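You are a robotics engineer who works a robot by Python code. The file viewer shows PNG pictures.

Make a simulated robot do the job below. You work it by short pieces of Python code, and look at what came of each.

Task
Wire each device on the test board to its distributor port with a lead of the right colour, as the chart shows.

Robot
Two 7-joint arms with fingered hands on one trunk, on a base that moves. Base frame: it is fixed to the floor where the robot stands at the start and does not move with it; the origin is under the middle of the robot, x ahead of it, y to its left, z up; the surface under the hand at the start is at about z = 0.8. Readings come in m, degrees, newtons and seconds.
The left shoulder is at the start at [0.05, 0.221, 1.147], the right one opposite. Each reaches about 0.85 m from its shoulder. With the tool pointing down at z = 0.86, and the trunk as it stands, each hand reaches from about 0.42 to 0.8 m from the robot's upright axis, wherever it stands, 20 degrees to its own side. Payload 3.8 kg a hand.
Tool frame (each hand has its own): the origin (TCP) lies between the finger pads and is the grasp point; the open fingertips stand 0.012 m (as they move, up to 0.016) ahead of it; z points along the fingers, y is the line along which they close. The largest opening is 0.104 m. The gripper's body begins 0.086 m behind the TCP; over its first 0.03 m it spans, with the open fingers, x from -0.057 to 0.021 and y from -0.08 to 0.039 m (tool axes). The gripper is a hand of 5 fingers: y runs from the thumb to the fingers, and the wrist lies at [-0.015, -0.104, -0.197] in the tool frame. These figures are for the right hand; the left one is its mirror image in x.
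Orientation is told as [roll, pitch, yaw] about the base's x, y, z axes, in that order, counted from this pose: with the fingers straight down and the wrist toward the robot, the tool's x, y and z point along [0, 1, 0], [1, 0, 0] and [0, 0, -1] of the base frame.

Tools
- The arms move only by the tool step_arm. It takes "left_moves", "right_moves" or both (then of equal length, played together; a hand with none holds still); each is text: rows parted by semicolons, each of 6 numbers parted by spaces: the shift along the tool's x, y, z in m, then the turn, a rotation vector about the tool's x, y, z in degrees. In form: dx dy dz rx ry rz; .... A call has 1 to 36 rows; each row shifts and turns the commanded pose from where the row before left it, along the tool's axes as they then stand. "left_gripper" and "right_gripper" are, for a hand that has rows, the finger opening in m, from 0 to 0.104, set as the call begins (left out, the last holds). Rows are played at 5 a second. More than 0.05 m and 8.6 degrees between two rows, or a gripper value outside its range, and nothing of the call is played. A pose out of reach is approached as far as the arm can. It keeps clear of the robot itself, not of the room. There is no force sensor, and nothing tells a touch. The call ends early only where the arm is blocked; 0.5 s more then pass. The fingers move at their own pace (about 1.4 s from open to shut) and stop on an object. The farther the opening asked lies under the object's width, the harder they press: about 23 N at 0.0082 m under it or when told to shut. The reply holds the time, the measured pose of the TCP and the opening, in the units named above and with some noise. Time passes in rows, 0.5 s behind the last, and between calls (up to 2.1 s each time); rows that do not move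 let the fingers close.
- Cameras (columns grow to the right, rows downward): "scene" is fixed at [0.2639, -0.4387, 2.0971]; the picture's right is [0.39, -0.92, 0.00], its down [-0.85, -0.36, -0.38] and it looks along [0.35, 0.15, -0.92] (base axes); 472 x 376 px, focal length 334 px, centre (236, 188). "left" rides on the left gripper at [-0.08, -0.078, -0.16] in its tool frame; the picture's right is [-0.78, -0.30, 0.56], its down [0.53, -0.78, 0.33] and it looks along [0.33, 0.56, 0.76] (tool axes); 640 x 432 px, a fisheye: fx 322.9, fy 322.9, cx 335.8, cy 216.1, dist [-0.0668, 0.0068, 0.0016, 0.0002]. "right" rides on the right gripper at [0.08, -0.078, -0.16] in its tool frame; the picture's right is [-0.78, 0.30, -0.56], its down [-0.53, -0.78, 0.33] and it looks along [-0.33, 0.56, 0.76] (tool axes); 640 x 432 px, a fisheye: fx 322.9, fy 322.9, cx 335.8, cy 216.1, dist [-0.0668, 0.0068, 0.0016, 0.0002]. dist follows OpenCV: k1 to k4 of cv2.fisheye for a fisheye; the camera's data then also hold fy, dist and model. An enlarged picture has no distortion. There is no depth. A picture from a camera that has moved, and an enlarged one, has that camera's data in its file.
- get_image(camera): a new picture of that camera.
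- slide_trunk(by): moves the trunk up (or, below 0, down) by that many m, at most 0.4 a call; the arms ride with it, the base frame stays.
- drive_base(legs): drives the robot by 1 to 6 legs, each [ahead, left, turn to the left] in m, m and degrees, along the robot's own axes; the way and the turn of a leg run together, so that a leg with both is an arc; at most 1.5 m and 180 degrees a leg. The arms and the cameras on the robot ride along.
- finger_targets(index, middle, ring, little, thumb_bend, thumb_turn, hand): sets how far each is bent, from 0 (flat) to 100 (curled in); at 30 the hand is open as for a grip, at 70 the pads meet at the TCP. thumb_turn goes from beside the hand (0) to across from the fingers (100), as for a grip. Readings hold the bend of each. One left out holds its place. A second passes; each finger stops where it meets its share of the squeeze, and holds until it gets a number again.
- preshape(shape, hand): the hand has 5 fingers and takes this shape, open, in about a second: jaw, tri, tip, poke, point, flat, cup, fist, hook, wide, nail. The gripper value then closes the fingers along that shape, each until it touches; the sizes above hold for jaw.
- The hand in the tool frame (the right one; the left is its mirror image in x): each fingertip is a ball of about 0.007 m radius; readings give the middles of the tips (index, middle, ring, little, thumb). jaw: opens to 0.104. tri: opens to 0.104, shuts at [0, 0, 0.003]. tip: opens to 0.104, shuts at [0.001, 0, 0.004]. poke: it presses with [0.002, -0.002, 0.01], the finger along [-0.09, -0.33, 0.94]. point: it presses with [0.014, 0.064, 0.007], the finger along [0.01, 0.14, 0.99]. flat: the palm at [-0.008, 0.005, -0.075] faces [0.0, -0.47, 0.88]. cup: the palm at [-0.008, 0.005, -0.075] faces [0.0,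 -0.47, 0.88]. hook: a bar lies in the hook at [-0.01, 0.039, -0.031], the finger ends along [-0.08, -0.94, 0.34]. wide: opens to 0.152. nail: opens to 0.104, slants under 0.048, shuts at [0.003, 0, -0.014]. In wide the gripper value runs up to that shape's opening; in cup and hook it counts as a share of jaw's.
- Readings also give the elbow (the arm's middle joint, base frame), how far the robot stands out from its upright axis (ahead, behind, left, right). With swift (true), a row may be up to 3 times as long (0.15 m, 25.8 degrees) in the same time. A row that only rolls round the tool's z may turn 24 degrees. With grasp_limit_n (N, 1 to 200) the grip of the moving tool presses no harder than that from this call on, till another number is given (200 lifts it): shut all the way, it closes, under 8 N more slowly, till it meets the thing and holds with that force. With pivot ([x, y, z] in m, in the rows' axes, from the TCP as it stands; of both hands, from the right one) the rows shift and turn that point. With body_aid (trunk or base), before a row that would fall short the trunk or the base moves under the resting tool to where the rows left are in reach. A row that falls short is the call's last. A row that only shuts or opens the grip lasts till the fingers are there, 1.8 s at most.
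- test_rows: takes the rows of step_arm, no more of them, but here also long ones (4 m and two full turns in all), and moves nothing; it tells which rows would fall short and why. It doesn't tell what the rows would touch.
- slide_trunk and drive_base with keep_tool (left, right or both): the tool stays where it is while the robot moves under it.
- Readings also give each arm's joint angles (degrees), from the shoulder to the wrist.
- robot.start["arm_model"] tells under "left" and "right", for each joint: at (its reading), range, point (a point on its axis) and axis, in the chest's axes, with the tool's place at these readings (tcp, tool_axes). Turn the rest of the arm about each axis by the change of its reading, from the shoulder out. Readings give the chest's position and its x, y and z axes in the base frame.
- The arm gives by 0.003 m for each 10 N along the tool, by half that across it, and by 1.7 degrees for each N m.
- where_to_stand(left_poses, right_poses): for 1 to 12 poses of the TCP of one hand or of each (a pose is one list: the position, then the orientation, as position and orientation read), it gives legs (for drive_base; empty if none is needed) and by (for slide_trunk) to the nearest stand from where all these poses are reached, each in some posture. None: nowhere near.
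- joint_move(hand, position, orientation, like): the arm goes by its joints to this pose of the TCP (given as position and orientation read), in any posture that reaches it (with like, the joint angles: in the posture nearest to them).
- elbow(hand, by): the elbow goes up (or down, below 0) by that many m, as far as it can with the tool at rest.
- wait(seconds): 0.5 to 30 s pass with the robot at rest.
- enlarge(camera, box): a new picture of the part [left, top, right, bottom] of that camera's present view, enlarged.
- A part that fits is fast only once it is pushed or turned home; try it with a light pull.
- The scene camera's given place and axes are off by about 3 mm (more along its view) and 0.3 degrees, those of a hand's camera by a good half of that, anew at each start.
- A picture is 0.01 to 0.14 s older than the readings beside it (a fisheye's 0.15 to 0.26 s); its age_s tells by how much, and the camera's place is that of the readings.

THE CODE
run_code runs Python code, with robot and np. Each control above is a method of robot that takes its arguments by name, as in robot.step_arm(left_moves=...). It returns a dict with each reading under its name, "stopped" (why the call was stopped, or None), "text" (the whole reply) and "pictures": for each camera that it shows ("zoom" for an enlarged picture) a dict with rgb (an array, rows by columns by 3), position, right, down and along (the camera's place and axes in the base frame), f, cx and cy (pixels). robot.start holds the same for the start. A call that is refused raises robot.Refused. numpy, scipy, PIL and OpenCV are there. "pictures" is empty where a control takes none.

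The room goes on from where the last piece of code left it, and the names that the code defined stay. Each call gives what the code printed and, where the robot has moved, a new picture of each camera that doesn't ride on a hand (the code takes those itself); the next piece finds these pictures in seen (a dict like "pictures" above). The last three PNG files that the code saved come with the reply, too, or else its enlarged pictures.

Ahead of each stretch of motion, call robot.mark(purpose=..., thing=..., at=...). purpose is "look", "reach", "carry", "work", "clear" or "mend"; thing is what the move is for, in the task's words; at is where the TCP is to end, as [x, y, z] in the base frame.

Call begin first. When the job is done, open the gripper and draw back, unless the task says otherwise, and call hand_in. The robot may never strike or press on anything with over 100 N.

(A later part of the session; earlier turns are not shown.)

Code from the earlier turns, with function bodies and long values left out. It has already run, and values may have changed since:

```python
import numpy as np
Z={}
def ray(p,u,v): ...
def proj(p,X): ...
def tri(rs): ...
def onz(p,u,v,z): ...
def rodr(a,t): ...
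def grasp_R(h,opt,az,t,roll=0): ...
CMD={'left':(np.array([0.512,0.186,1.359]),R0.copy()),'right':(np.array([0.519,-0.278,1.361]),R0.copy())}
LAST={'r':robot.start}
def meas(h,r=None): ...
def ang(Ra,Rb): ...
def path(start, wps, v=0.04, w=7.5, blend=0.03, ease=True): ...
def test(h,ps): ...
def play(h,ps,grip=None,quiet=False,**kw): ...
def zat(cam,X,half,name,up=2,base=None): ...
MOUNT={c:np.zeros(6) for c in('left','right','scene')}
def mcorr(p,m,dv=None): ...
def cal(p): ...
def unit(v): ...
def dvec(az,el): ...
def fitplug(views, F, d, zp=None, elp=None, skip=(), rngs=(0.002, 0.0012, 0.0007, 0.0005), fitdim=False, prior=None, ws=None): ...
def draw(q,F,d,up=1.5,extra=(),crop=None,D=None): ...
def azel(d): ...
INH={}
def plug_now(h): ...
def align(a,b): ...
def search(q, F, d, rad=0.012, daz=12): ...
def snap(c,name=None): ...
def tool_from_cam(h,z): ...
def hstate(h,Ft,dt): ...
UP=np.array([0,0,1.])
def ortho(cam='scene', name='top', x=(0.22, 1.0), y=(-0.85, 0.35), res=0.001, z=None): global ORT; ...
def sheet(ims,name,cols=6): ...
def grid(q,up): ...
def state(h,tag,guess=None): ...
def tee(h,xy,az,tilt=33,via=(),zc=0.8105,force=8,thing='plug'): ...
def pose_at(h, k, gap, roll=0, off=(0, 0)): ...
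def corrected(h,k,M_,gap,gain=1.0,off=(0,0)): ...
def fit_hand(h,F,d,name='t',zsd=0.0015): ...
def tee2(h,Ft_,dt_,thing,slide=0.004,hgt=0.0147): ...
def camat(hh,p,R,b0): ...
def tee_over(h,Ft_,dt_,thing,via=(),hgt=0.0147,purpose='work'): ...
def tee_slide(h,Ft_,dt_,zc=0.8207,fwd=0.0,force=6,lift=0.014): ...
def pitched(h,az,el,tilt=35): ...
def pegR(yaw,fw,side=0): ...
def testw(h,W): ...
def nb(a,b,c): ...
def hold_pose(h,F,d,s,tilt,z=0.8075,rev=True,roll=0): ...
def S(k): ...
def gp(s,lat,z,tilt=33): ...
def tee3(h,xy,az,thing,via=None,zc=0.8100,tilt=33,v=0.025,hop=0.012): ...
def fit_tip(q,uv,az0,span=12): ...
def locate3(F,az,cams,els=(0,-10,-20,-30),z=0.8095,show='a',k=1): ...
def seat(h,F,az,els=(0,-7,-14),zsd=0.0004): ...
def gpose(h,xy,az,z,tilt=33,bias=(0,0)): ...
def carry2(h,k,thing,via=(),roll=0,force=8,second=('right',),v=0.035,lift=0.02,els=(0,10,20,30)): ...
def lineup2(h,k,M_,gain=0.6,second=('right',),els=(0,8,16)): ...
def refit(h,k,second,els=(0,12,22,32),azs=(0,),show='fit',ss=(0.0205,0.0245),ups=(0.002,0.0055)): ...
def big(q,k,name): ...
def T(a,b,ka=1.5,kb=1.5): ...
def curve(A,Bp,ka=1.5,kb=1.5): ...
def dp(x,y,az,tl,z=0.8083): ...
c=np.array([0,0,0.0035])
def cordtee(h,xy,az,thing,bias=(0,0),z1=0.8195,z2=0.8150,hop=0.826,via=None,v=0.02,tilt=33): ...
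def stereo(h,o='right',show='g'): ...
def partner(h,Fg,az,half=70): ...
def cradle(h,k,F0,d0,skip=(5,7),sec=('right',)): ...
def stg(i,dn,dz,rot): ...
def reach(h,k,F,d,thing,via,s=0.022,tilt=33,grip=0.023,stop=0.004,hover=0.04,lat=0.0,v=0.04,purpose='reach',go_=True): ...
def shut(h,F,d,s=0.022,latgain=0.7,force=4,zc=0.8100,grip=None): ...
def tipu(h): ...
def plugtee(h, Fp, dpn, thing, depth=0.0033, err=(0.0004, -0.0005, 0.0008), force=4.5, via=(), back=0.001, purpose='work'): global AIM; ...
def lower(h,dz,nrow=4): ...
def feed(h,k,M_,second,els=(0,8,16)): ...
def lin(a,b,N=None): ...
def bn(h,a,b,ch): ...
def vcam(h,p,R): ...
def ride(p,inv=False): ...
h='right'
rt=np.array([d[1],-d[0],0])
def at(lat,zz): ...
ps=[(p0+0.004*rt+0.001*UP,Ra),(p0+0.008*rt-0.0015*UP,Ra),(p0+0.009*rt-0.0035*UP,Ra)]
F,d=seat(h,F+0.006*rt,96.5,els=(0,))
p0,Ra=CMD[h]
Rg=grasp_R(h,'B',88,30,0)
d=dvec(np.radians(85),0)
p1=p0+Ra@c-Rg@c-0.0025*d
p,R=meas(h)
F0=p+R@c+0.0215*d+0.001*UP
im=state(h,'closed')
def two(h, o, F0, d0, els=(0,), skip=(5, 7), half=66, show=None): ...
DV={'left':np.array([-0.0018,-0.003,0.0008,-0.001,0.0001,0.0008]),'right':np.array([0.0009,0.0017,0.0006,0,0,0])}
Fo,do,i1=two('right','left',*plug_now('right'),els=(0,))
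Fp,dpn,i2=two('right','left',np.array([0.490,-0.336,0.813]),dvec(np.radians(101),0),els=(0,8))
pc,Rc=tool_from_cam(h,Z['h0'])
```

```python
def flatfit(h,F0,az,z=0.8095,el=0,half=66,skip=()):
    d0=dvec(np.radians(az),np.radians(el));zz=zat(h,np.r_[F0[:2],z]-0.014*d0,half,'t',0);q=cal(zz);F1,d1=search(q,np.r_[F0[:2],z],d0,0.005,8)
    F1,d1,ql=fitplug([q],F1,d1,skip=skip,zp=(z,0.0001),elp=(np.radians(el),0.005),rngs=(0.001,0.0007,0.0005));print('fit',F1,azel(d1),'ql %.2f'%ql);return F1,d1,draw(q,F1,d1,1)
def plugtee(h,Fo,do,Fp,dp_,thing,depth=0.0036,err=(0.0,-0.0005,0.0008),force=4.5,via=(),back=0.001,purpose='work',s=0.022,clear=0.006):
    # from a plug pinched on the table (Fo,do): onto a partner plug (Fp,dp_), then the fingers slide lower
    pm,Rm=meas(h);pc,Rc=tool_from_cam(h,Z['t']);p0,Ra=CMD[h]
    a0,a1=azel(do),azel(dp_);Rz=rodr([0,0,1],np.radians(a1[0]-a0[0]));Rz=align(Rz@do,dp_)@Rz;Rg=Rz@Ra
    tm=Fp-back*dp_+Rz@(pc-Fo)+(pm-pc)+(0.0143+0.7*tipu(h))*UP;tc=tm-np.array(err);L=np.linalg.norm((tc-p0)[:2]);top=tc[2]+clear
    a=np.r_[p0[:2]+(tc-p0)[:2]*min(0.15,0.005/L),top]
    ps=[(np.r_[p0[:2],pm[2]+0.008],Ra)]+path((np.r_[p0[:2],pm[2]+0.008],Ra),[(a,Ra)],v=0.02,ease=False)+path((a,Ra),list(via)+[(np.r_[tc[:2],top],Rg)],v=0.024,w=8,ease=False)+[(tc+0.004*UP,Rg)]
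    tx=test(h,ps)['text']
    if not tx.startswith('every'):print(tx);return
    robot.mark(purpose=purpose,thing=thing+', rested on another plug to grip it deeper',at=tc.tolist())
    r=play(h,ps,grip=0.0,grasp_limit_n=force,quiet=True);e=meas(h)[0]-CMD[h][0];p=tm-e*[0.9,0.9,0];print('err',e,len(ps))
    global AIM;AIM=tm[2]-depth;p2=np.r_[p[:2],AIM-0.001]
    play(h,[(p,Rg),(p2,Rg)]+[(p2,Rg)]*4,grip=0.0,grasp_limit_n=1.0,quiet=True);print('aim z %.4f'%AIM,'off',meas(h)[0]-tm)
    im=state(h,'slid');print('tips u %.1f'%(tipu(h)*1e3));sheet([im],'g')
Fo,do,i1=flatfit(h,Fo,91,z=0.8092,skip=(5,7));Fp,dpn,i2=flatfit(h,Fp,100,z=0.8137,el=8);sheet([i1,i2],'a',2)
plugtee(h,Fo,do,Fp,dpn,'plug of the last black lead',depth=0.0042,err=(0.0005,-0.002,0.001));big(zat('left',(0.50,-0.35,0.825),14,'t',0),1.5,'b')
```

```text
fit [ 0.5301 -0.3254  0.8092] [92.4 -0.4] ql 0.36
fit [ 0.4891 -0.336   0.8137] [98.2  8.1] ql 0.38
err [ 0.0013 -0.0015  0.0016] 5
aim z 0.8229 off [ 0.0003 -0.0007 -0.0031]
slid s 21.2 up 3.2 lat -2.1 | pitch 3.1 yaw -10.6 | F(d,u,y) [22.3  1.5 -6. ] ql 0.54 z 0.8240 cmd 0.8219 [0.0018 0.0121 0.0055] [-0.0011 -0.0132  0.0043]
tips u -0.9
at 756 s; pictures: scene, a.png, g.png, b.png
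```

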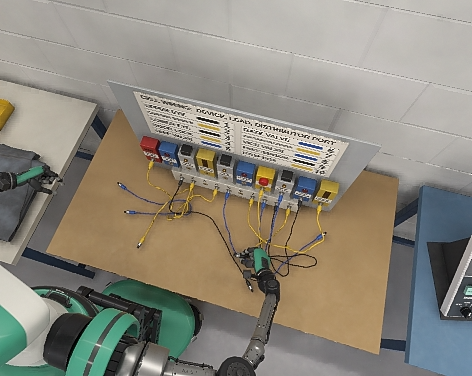

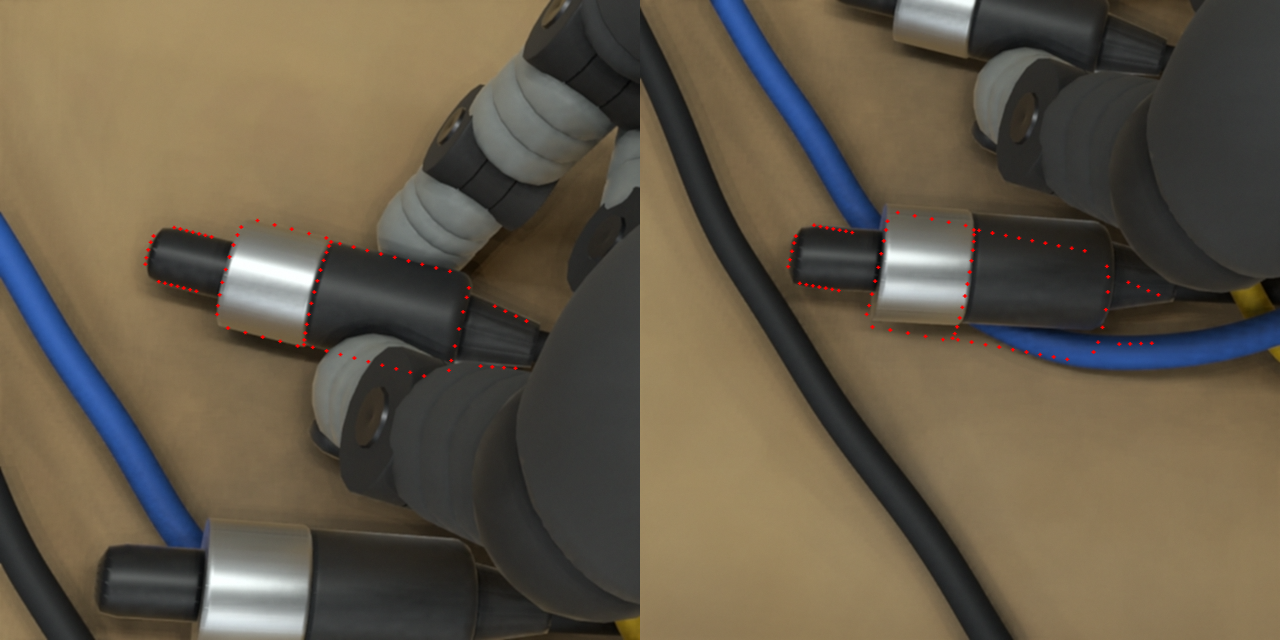

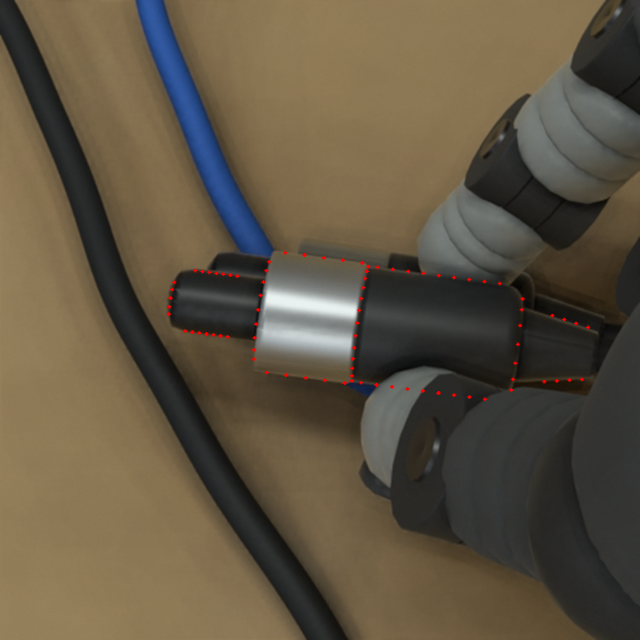

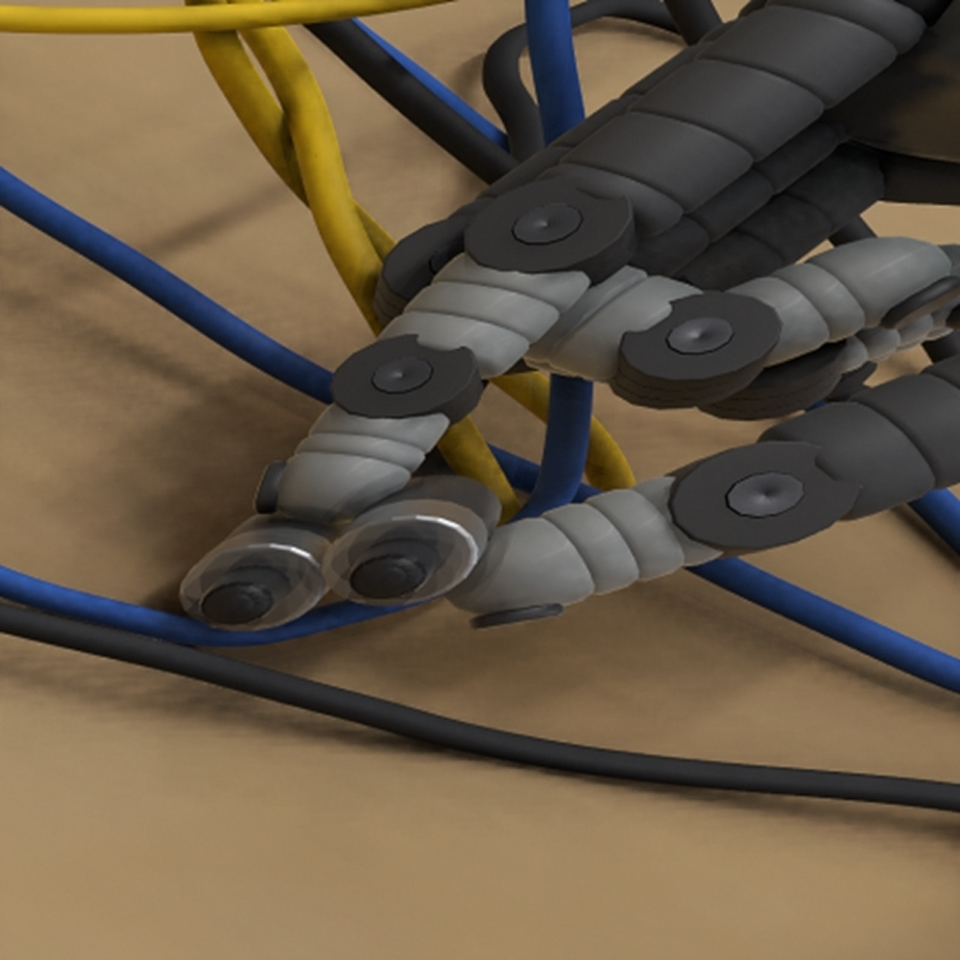

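```python
qa=cal(Z['h0']);qb=dict(mcorr(Z['t'],MOUNT['left'],DV['left']));qb['position']=qb['position']-DV['right'][:3]
def tip2(a,b):
    oa,da=ray(qa,*a);ob,db=ray(qb,b[0]/1.5,b[1]/1.5);return tri([(oa,da),(ob,db)])
A=tip2((172,299),(383,577));Bp=tip2((213,279),(230,604));print(A,Bp,Bp[0]-A[0])
A2=tip2((259,311),(402,560));B2=tip2((297,300),(250,586));print(A2,B2,B2[0]-A2[0])
Fo,do=plug_now(h);print(Fo,azel(do),meas(h)[0])
big(zat('right',Fo-0.015*do,45,'t3',0),1.5,'a')
```

```text
(array([ 0.485 , -0.3288,  0.8271]), [np.float64(0.0005212393149603642), np.float64(0.0005212393149602472)]) (array([ 0.4942, -0.3271,  0.8143]), [np.float64(0.0006118667745348709), np.float64(0.000611866774534712)]) [ 0.0091  0.0017 -0.0128]
(array([ 0.4876, -0.3394,  0.8258]), [np.float64(0.0006604347101931703), np.float64(0.0006604347101930318)]) (array([ 0.4964, -0.3385,  0.8126]), [np.float64(0.00010123223921673661), np.float64(0.00010123223921657183)]) [ 0.0088  0.0009 -0.0133]
[ 0.4879 -0.3417  0.8268] [104.5   6.4] [ 0.4953 -0.3634  0.824 ]
at 756 s; pictures: a.png
```

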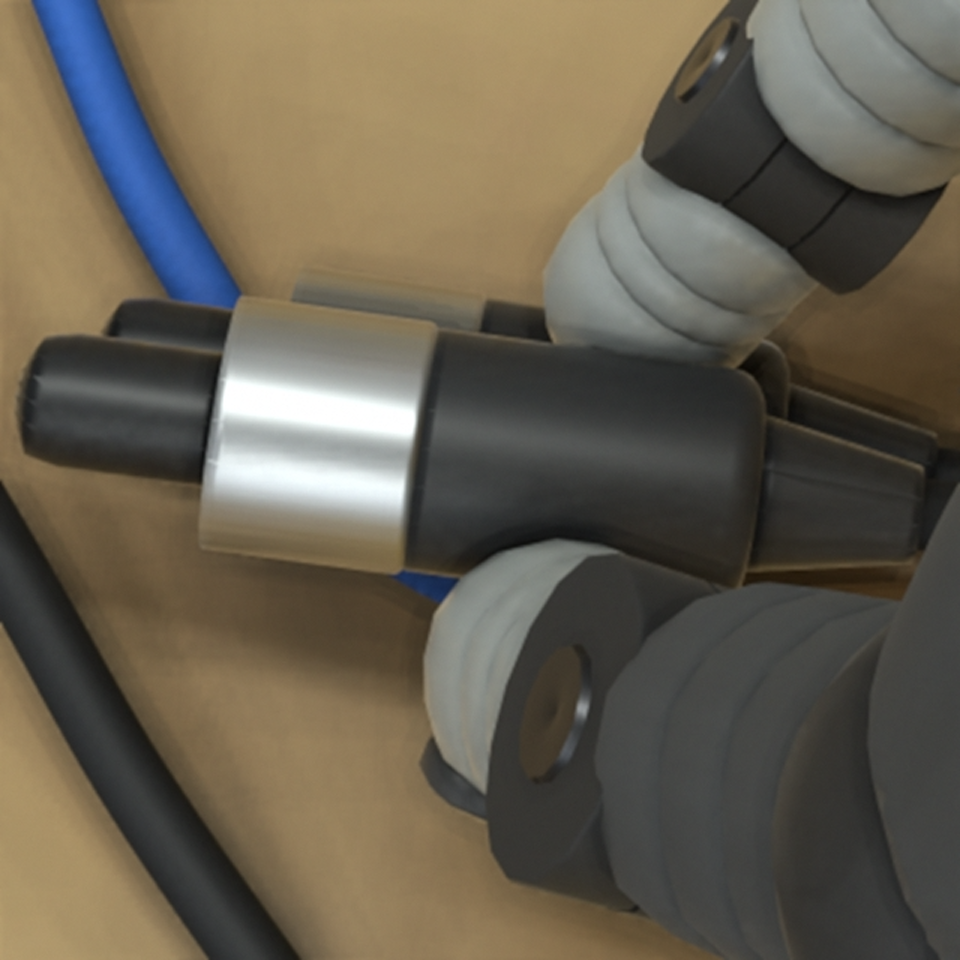

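```python
p0,Ra=CMD[h];pm=meas(h)[0];sh=np.array([0.0086,0.0018,0]);q1=np.r_[(p0+sh)[:2],0]
play(h,[(np.r_[p0[:2],0.8275],Ra),(q1+0.8285*UP,Ra),(q1+0.8265*UP,Ra)],grip=0.0,grasp_limit_n=2.5,quiet=True);e=meas(h)[0]-(pm+sh);print(e);q1[:2]-=0.8*e[:2]
play(h,[(q1+0.824*UP,Ra)]+[(q1+0.8203*UP,Ra)]*5,grip=0.0,grasp_limit_n=1.0,quiet=True)
im=state(h,'slid');print('tips u %.1f'%(tipu(h)*1e3));sheet([im],'g');big(zat('left',(0.50,-0.35,0.825),14,'t',0),1.5,'b')
```

```text
[-0.0013  0.0017  0.0028]
slid s 21.8 up 3.8 lat -2.4 | pitch 0.7 yaw -8.3 | F(d,u,y) [23.1  1.2 -5.5] ql 0.58 z 0.8228 cmd 0.8203 [0.0015 0.0115 0.0053] [-0.0011 -0.0132  0.0043]
tips u -1.0
at 758 s; pictures: scene, g.png, b.png
```

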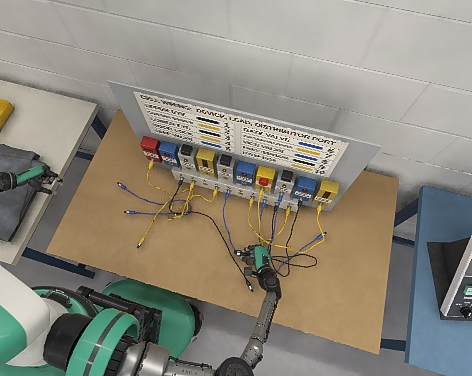

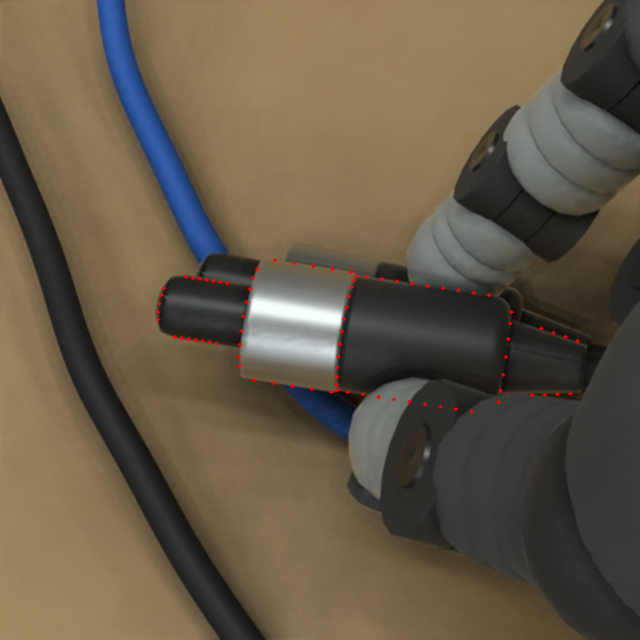

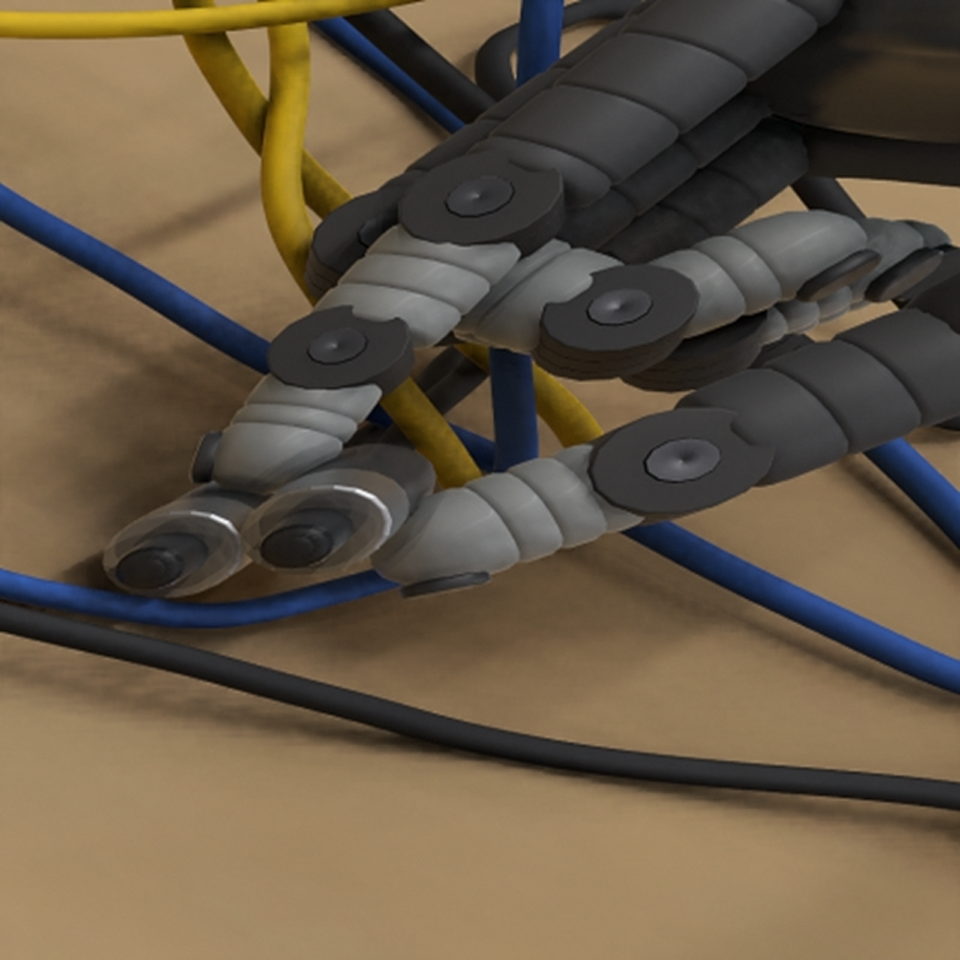

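```python
qa=cal(Z['h0']);qb=dict(mcorr(Z['t'],MOUNT['left'],DV['left']));qb['position']=qb['position']-DV['right'][:3]
A=tip2((162,305),(292,546));Bp=tip2((200,281),(146,569));print(A,Bp,Bp[0]-A[0])
A2=tip2((248,318),(318,528));B2=tip2((284,298),(172,553));print(A2,B2,B2[0]-A2[0])
Fo,do=plug_now(h);print(Fo,azel(do),meas(h)[0])
big(zat('right',Fo-0.015*do,45,'t3',0),1.5,'a')
```

```text
(array([ 0.4943, -0.3253,  0.8257]), [np.float64(0.00048079207799788806), np.float64(0.00048079207799789413)]) (array([ 0.5036, -0.3232,  0.8138]), [np.float64(0.0004937797034579638), np.float64(0.0004937797034578441)]) [ 0.0093  0.0021 -0.012 ]
(array([ 0.4964, -0.3361,  0.825 ]), [np.float64(0.0003875488529103423), np.float64(0.00038754885291031343)]) (array([ 0.5056, -0.3346,  0.8124]), [np.float64(0.0005200503812341504), np.float64(0.0005200503812343673)]) [ 0.0092  0.0015 -0.0125]
[ 0.4969 -0.3385  0.8255] [102.    4.3] [ 0.5039 -0.3611  0.8228]
at 758 s; pictures: a.png
```

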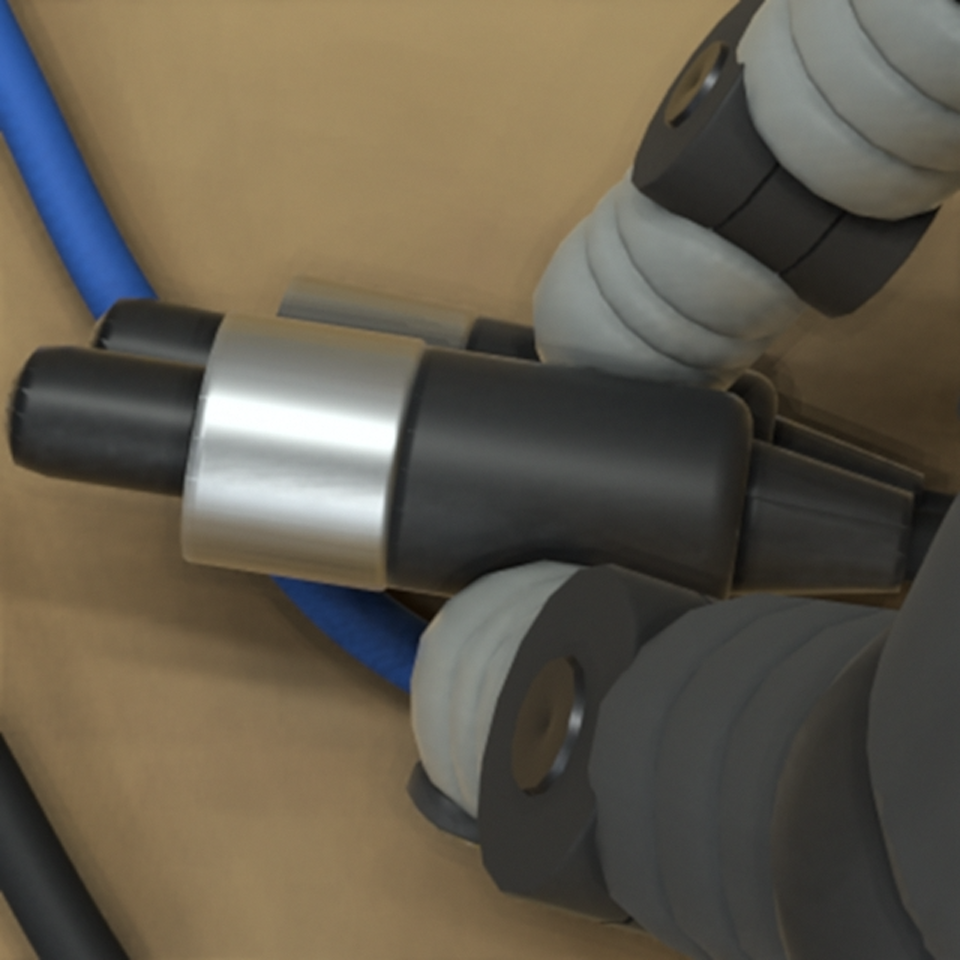

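```python
p0,Ra=CMD[h];pm=meas(h)[0];c0=p0+Ra@c;dn=unit(np.r_[do[:2],0]);lf=np.cross(UP,dn);Rn=rodr(lf,np.radians(8))@Ra;print(np.degrees(np.arctan2(Rn[:,2]@dn,Rn[:,0]@dn)))
def cp(dx,zz,R_):return np.r_[(c0+dx)[:2],zz]-R_@c,R_
sh=np.array([0.0088,0.0019,0]);Rh=rodr(lf,np.radians(4))@Ra
play(h,[cp(0*sh,0.824,Rh),cp(0*sh,0.828,Rn),cp(sh,0.828,Rn),cp(sh,0.8255,Rn),cp(sh,0.8255,Rn)],grip=0.0,grasp_limit_n=2.0,quiet=True)
im=state(h,'over');sheet([im],'g');big(zat('left',(0.51,-0.35,0.825),14,'t',0),1.5,'b')
```

```text
30.459965550910997
over s 21.2 up 4.1 lat -2.6 | pitch 2.2 yaw -5.6 | F(d,u,y) [22.7  2.1 -4.6] ql 0.54 z 0.8294 cmd 0.8285 [0.0015 0.0115 0.0053] [-0.0011 -0.0132  0.0043]
at 759 s; pictures: scene, g.png, b.png
```

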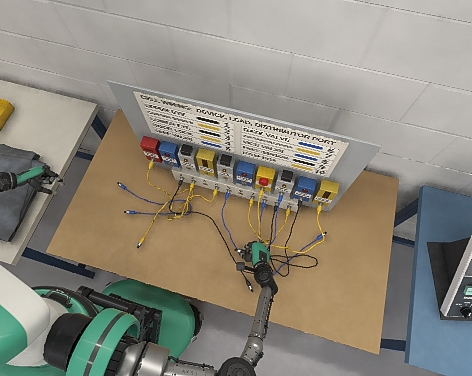

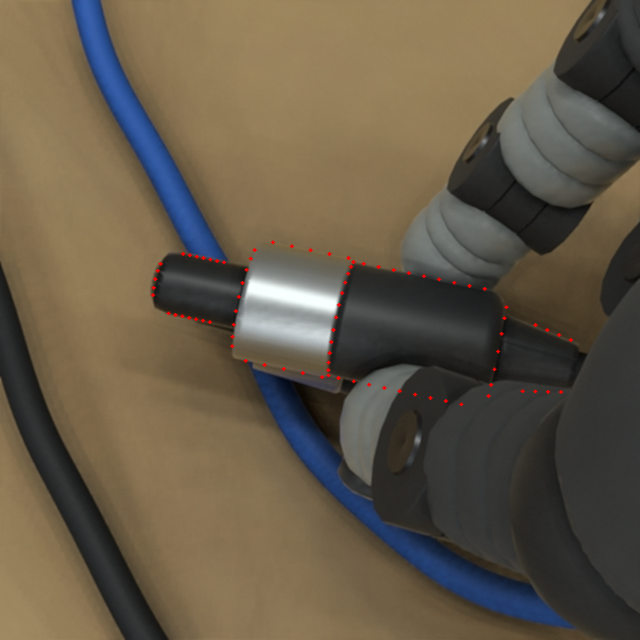

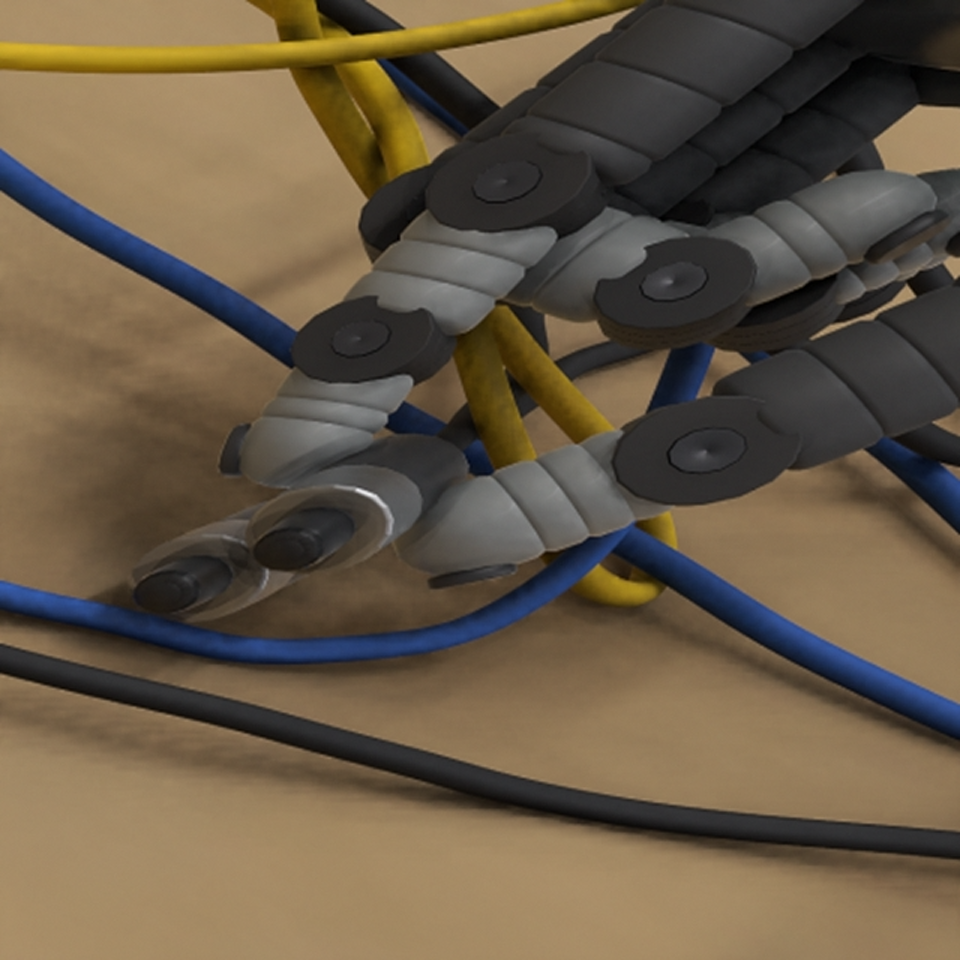

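```python
qa=cal(Z['h0']);qb=dict(mcorr(Z['t'],MOUNT['left'],DV['left']));qb['position']=qb['position']-DV['right'][:3]
A=tip2((155,282),(282,548));print(A)
for zz in(0.8095,0.8105):
    e1=onz(qa,253,368,zz);e2=onz(qa,338,392,zz);print(zz,'tip by left',onz(qb,163/1.5,593/1.5,zz),'ring by left',onz(qb,200/1.5,572/1.5,zz),'edge',e1,e2,azel(unit(e1-e2)))
Fo,do=plug_now(h);pc,Rc=tool_from_cam(h,Z['h0']);print(pc+Rc@INH[h][0],azel(do),pc+Rc@(INH[h][0]-0.021*INH[h][1]))
big(zat('right',Fo-0.015*do,45,'t3',0),1.5,'a')
```

```text
(array([ 0.5049, -0.323 ,  0.8287]), [np.float64(0.0001731151650899403), np.float64(0.00017311516508982516)])
0.8095 tip by left [ 0.5129 -0.3358  0.8095] ring by left [ 0.5147 -0.3475  0.8095] edge [ 0.506  -0.3352  0.8095] [ 0.5073 -0.3471  0.8095] [96.2  0. ]
0.8105 tip by left [ 0.5124 -0.3335  0.8105] ring by left [ 0.5142 -0.3452  0.8105] edge [ 0.5056 -0.3354  0.8105] [ 0.5069 -0.3473  0.8105] [96.2  0. ]
[ 0.5065 -0.3351  0.8304] [99.1 -2.1] [ 0.5099 -0.3558  0.8311]
at 759 s; pictures: a.png
```

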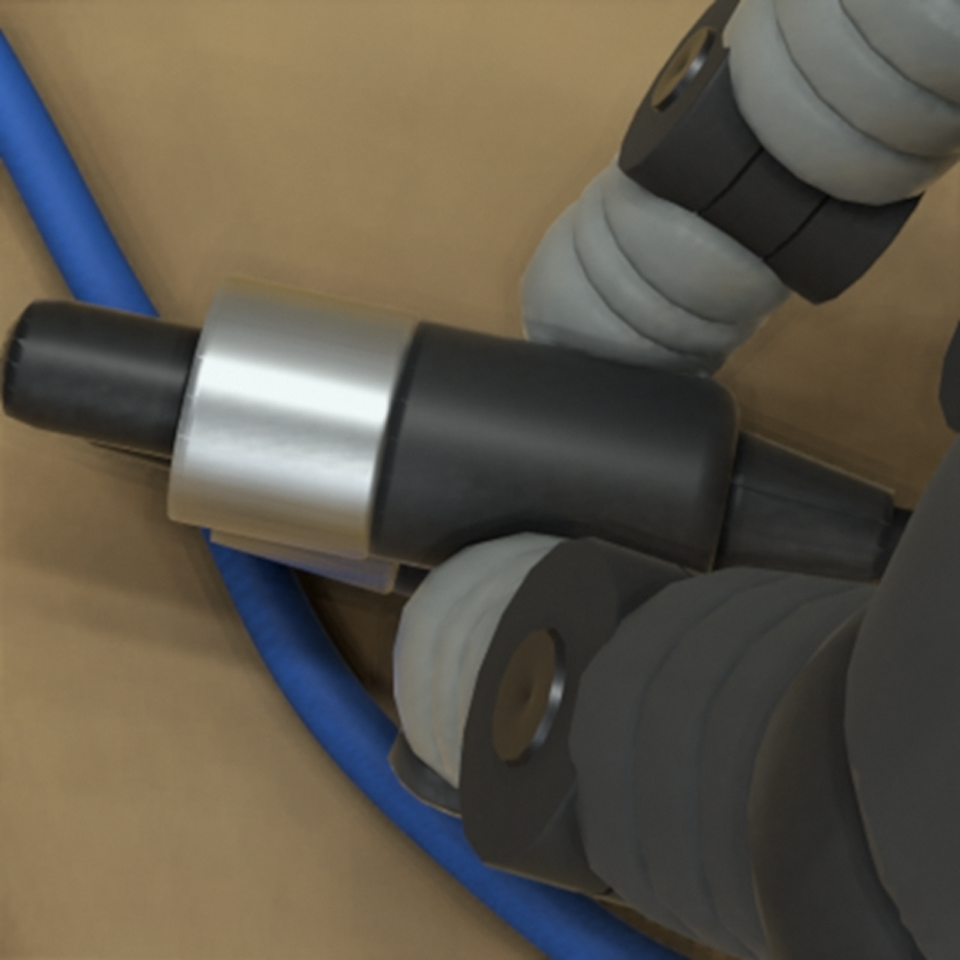

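```python
p0,Ra=CMD[h];pm=meas(h)[0];sh=np.array([0.0019,0.0204,0]);q1=np.r_[(p0+sh)[:2],0]
play(h,[(p0+0.004*UP,Ra),(p0+0.004*UP+0.5*sh,Ra),(q1+0.8315*UP,Ra),(q1+0.829*UP,Ra)],grip=0.0,grasp_limit_n=2.5,quiet=True);e=meas(h)[0]-(pm+sh);print(e);q1[:2]-=0.8*e[:2]
play(h,[(q1+0.826*UP,Ra)]+[(q1+0.8228*UP,Ra)]*5,grip=0.0,grasp_limit_n=1.0,quiet=True)
im=state(h,'slid');print('tips u %.1f'%(tipu(h)*1e3));sheet([im],'g');big(zat('left',(0.51,-0.335,0.825),14,'t',0),1.5,'b')
```

```text
[-0.0001  0.0001  0.0024]
slid s 21.2 up 4.3 lat -2.8 | pitch 1.9 yaw -6.2 | F(d,u,y) [22.6  2.1 -5.1] ql 0.55 z 0.8246 cmd 0.8228 [0.0015 0.0115 0.0053] [-0.0011 -0.0132  0.0043]
tips u -1.0
at 762 s; pictures: scene, g.png, b.png
```

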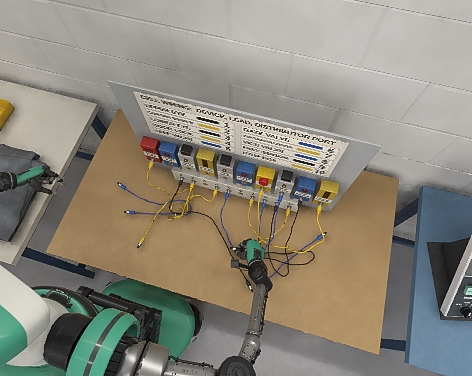

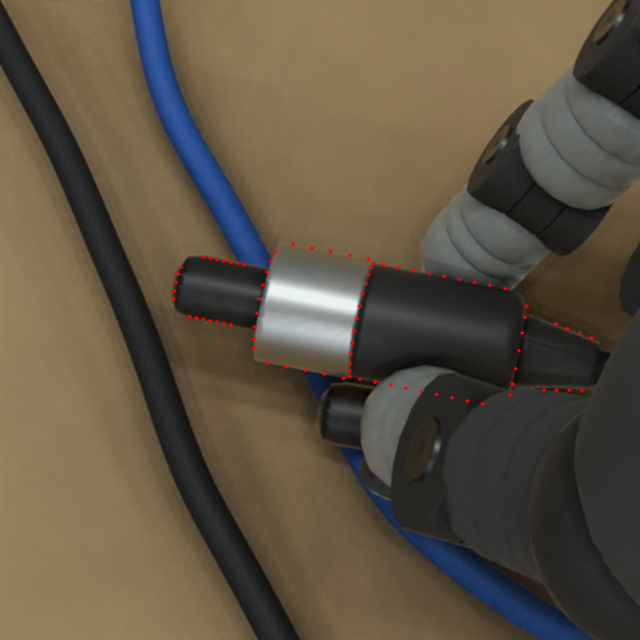

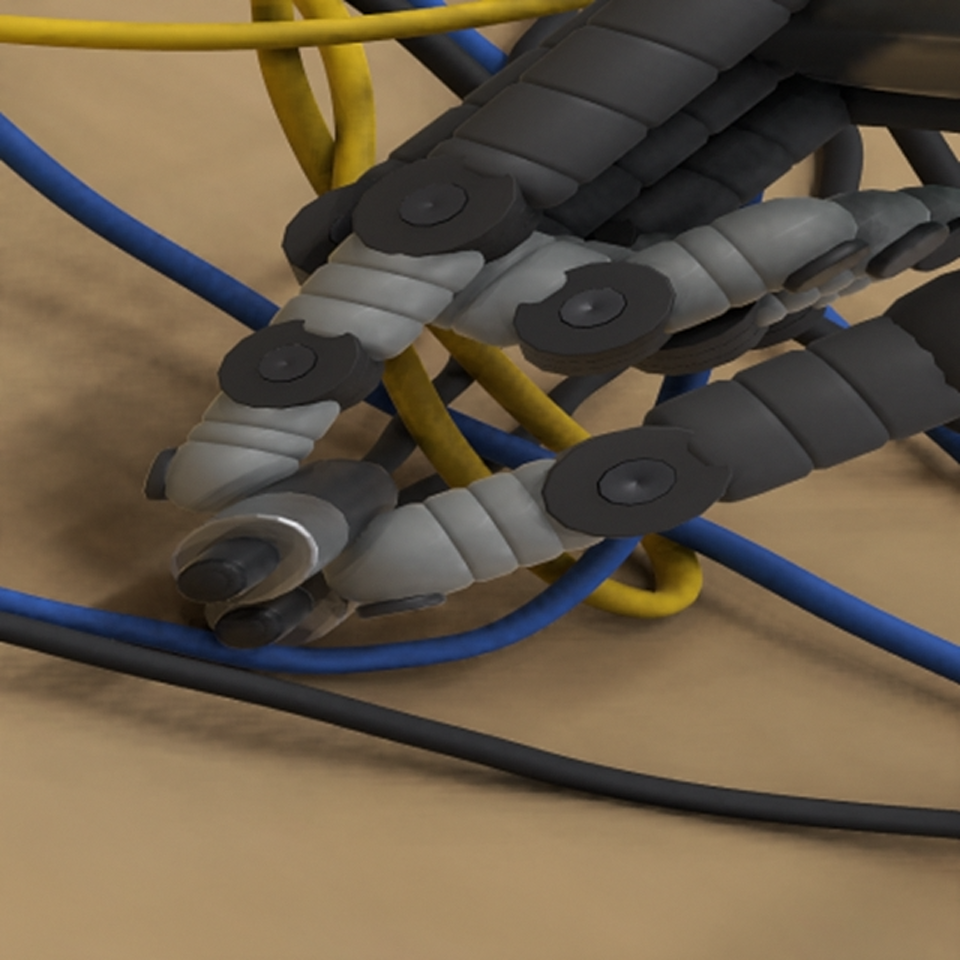

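```python
Fo,do,i1=two('right','left',*plug_now('right'),els=(-4,2));pc,Rc=tool_from_cam(h,Z['t']);print(hstate(h,Rc.T@(Fo-pc),Rc.T@do))
f=np.array(LAST['r'][h+'_fingertips'])[[0,4]];tips=[pc+Rc@x for x in f]
va=cal(Z['t']);vb=dict(mcorr(Z['t2'],MOUNT['left'],DV['left']));vb['position']=vb['position']-DV['right'][:3]
sheet([draw(v,Fo,do,900/v['rgb'].shape[0],extra=tips) for v in(va,vb)],'g',2)
```

```text
F [ 0.508  -0.3147  0.8215] [102.5  -0.6] ql 0.43 z22 0.8217
s 22.1 up -0.2 lat -2.4 | pitch 3.8 yaw -8.9 | F(d,u,y) [23.5 -1.6 -5.9]
at 762 s; pictures: g.png
```

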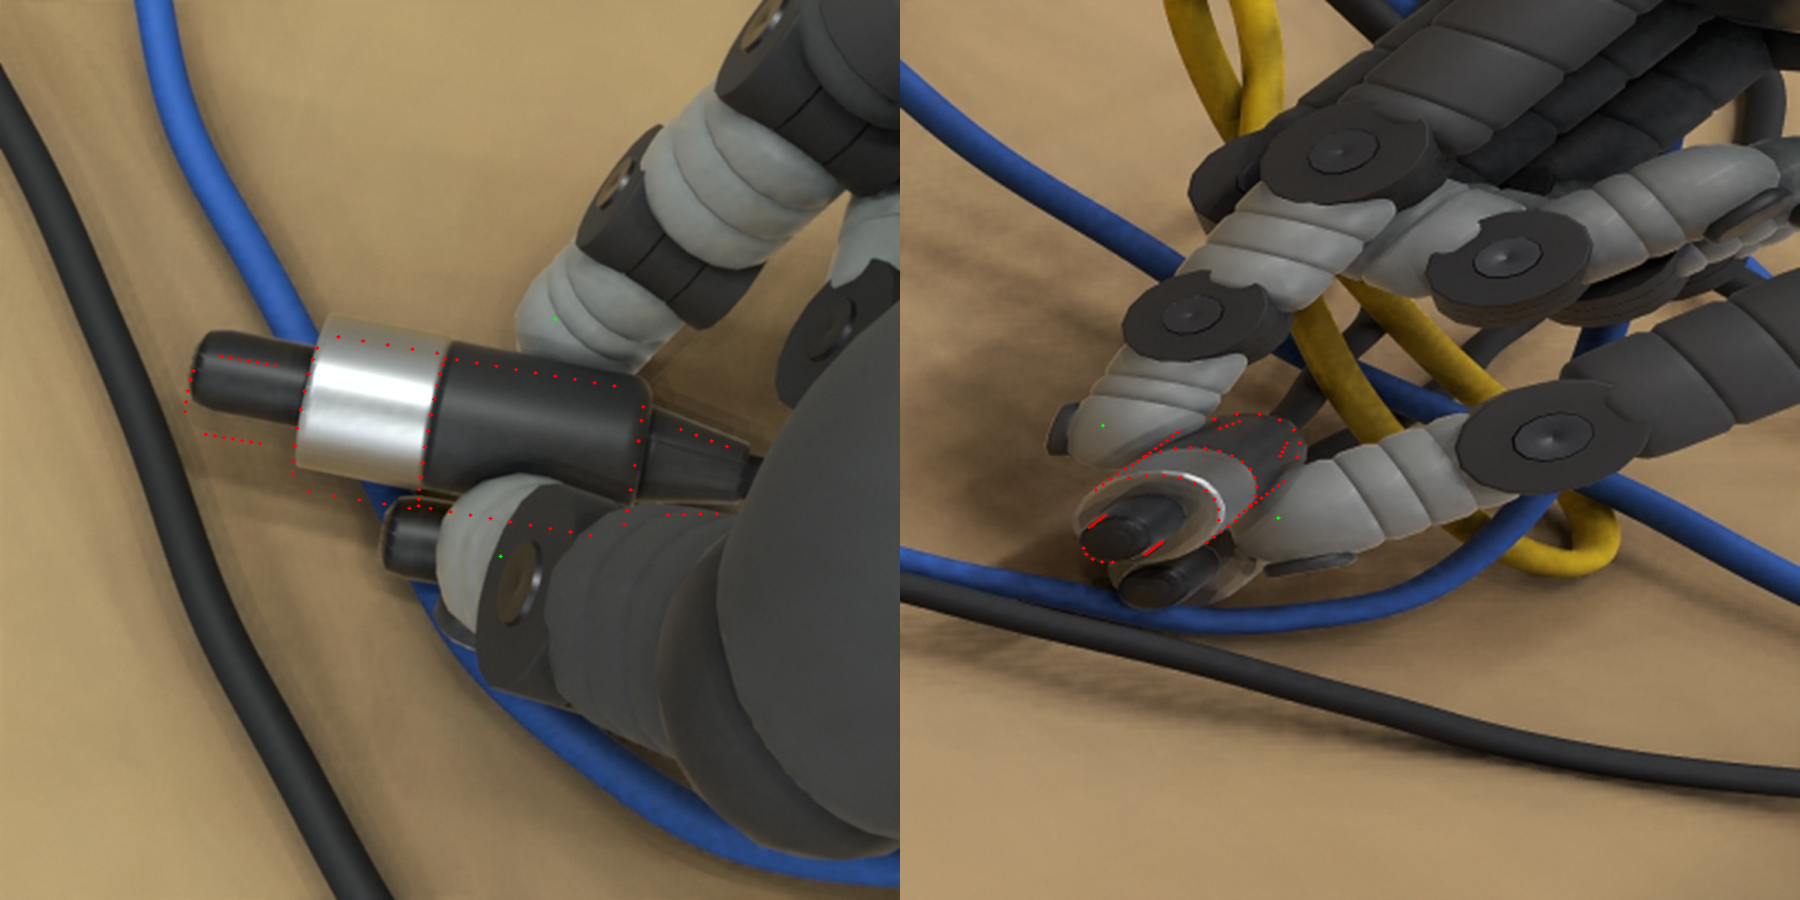

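```python
oa,da=ray(va,388/900*640,535/900*640);ob,db=ray(vb,(1150-900)/900*640,585/900*640);Pt=tri([(oa,da),(ob,db)]);print('partner tip',Pt)
oa,da=ray(va,196/900*640,367/900*640);ob,db=ray(vb,(1113-900)/900*640,537/900*640);print('own tip',tri([(oa,da),(ob,db)]))
big(zat('scene',(0.51,-0.35,0.81),20,'t3',0),2.2,'a');big(zat('left',(0.51,-0.35,0.815),12,'t3',0),1.5,'b')
```

```text
partner tip (array([ 0.5029, -0.325 ,  0.8101]), [np.float64(0.0005415308817754935), np.float64(0.0005415308817752212)])
own tip (array([ 0.5068, -0.3032,  0.8229]), [np.float64(0.000575508765222765), np.float64(0.0005755087652227308)])
at 762 s; pictures: a.png, b.png
```

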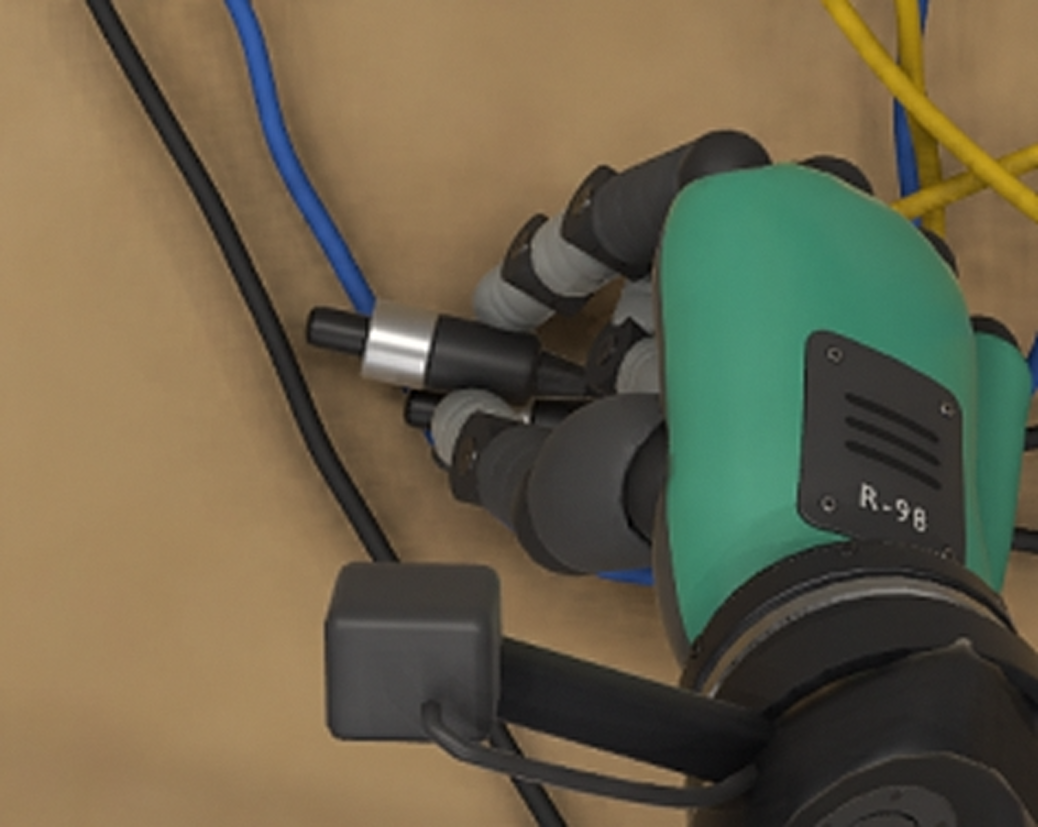

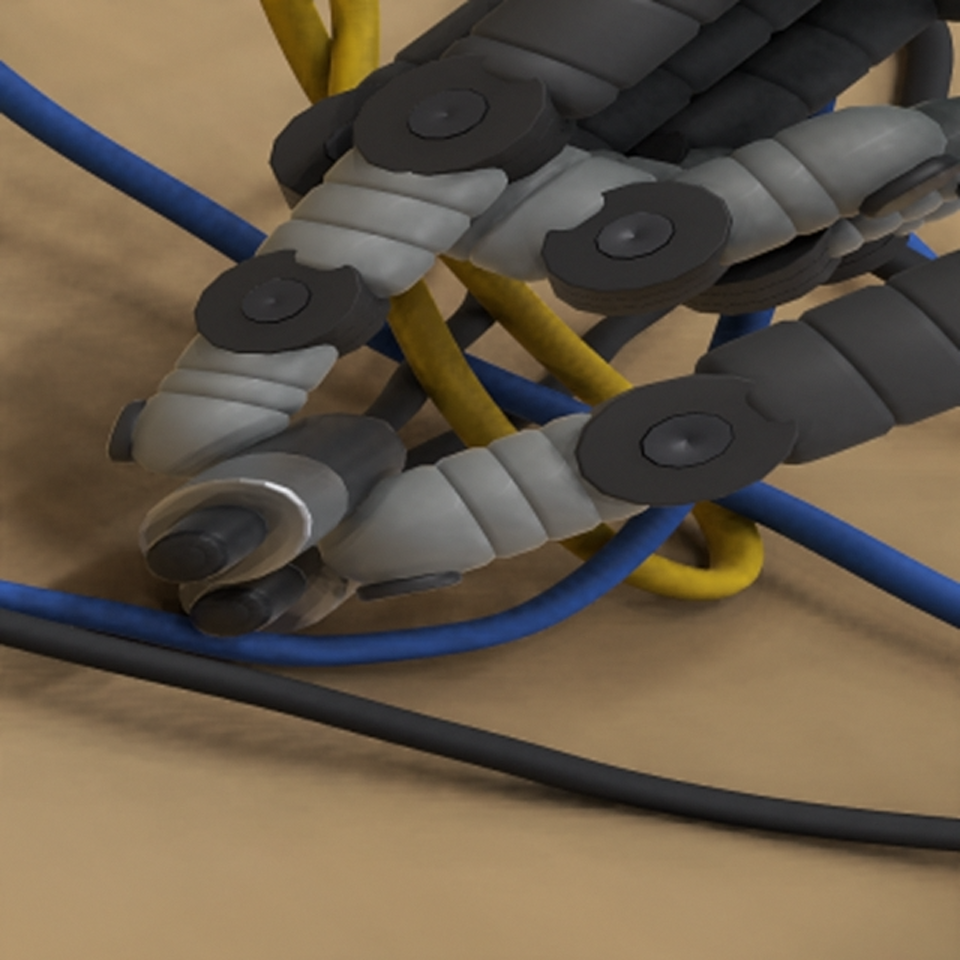

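```python
p0,Ra=CMD[h];pm=meas(h)[0];Gc=np.array([0.5122,-0.3355,0.8235]);Gt=np.array([0.5053,-0.3425,0.8241]);Rz=rodr([0,0,1],np.radians(-32));Rn=Rz@Ra
tm=pm+(Gt+Rz@(pc-Gc)-pc);tc=tm-np.array([0.0003,-0.0005,0.0015]);print(tm,tc)
ps=[(p0+0.006*UP,Ra)]+path((p0+0.006*UP,Ra),[(np.r_[0.5*(p0+tc)[:2],0.834],rodr([0,0,1],np.radians(-14))@Ra),(np.r_[tc[:2],0.832],Rn)],v=0.02,w=8.3,ease=False,blend=0)+[(tc+0.004*UP,Rn)]
play(h,ps,grip=0.0,grasp_limit_n=2.5,quiet=True);e=meas(h)[0]-CMD[h][0];print(e,len(ps));q1=tm-e*[0.9,0.9,0]
play(h,[(np.r_[q1[:2],0.824],Rn)]+[(np.r_[q1[:2],0.8205],Rn)]*5,grip=0.0,grasp_limit_n=1.0,quiet=True)
im=state(h,'slid');print('tips u %.1f'%(tipu(h)*1e3));sheet([im],'g');big(zat('left',(0.505,-0.34,0.82),13,'t3',0),1.5,'b');big(zat('scene',(0.51,-0.35,0.81),20,'t3',0),2.2,'a')
```

```text
[ 0.5063 -0.3466  0.8252] [ 0.506  -0.3461  0.8237]
[ 0.0004 -0.0008  0.0009] 6
slid s 21.7 up 4.5 lat -2.2 | pitch 0.9 yaw -7.7 | F(d,u,y) [23.2  1.9 -5.1] ql 0.62 z 0.8256 cmd 0.8205 [0.0006 0.0106 0.0055] [ 0.0005 -0.013   0.0038]
tips u -0.6
at 766 s; pictures: scene, g.png, b.png, a.png
```

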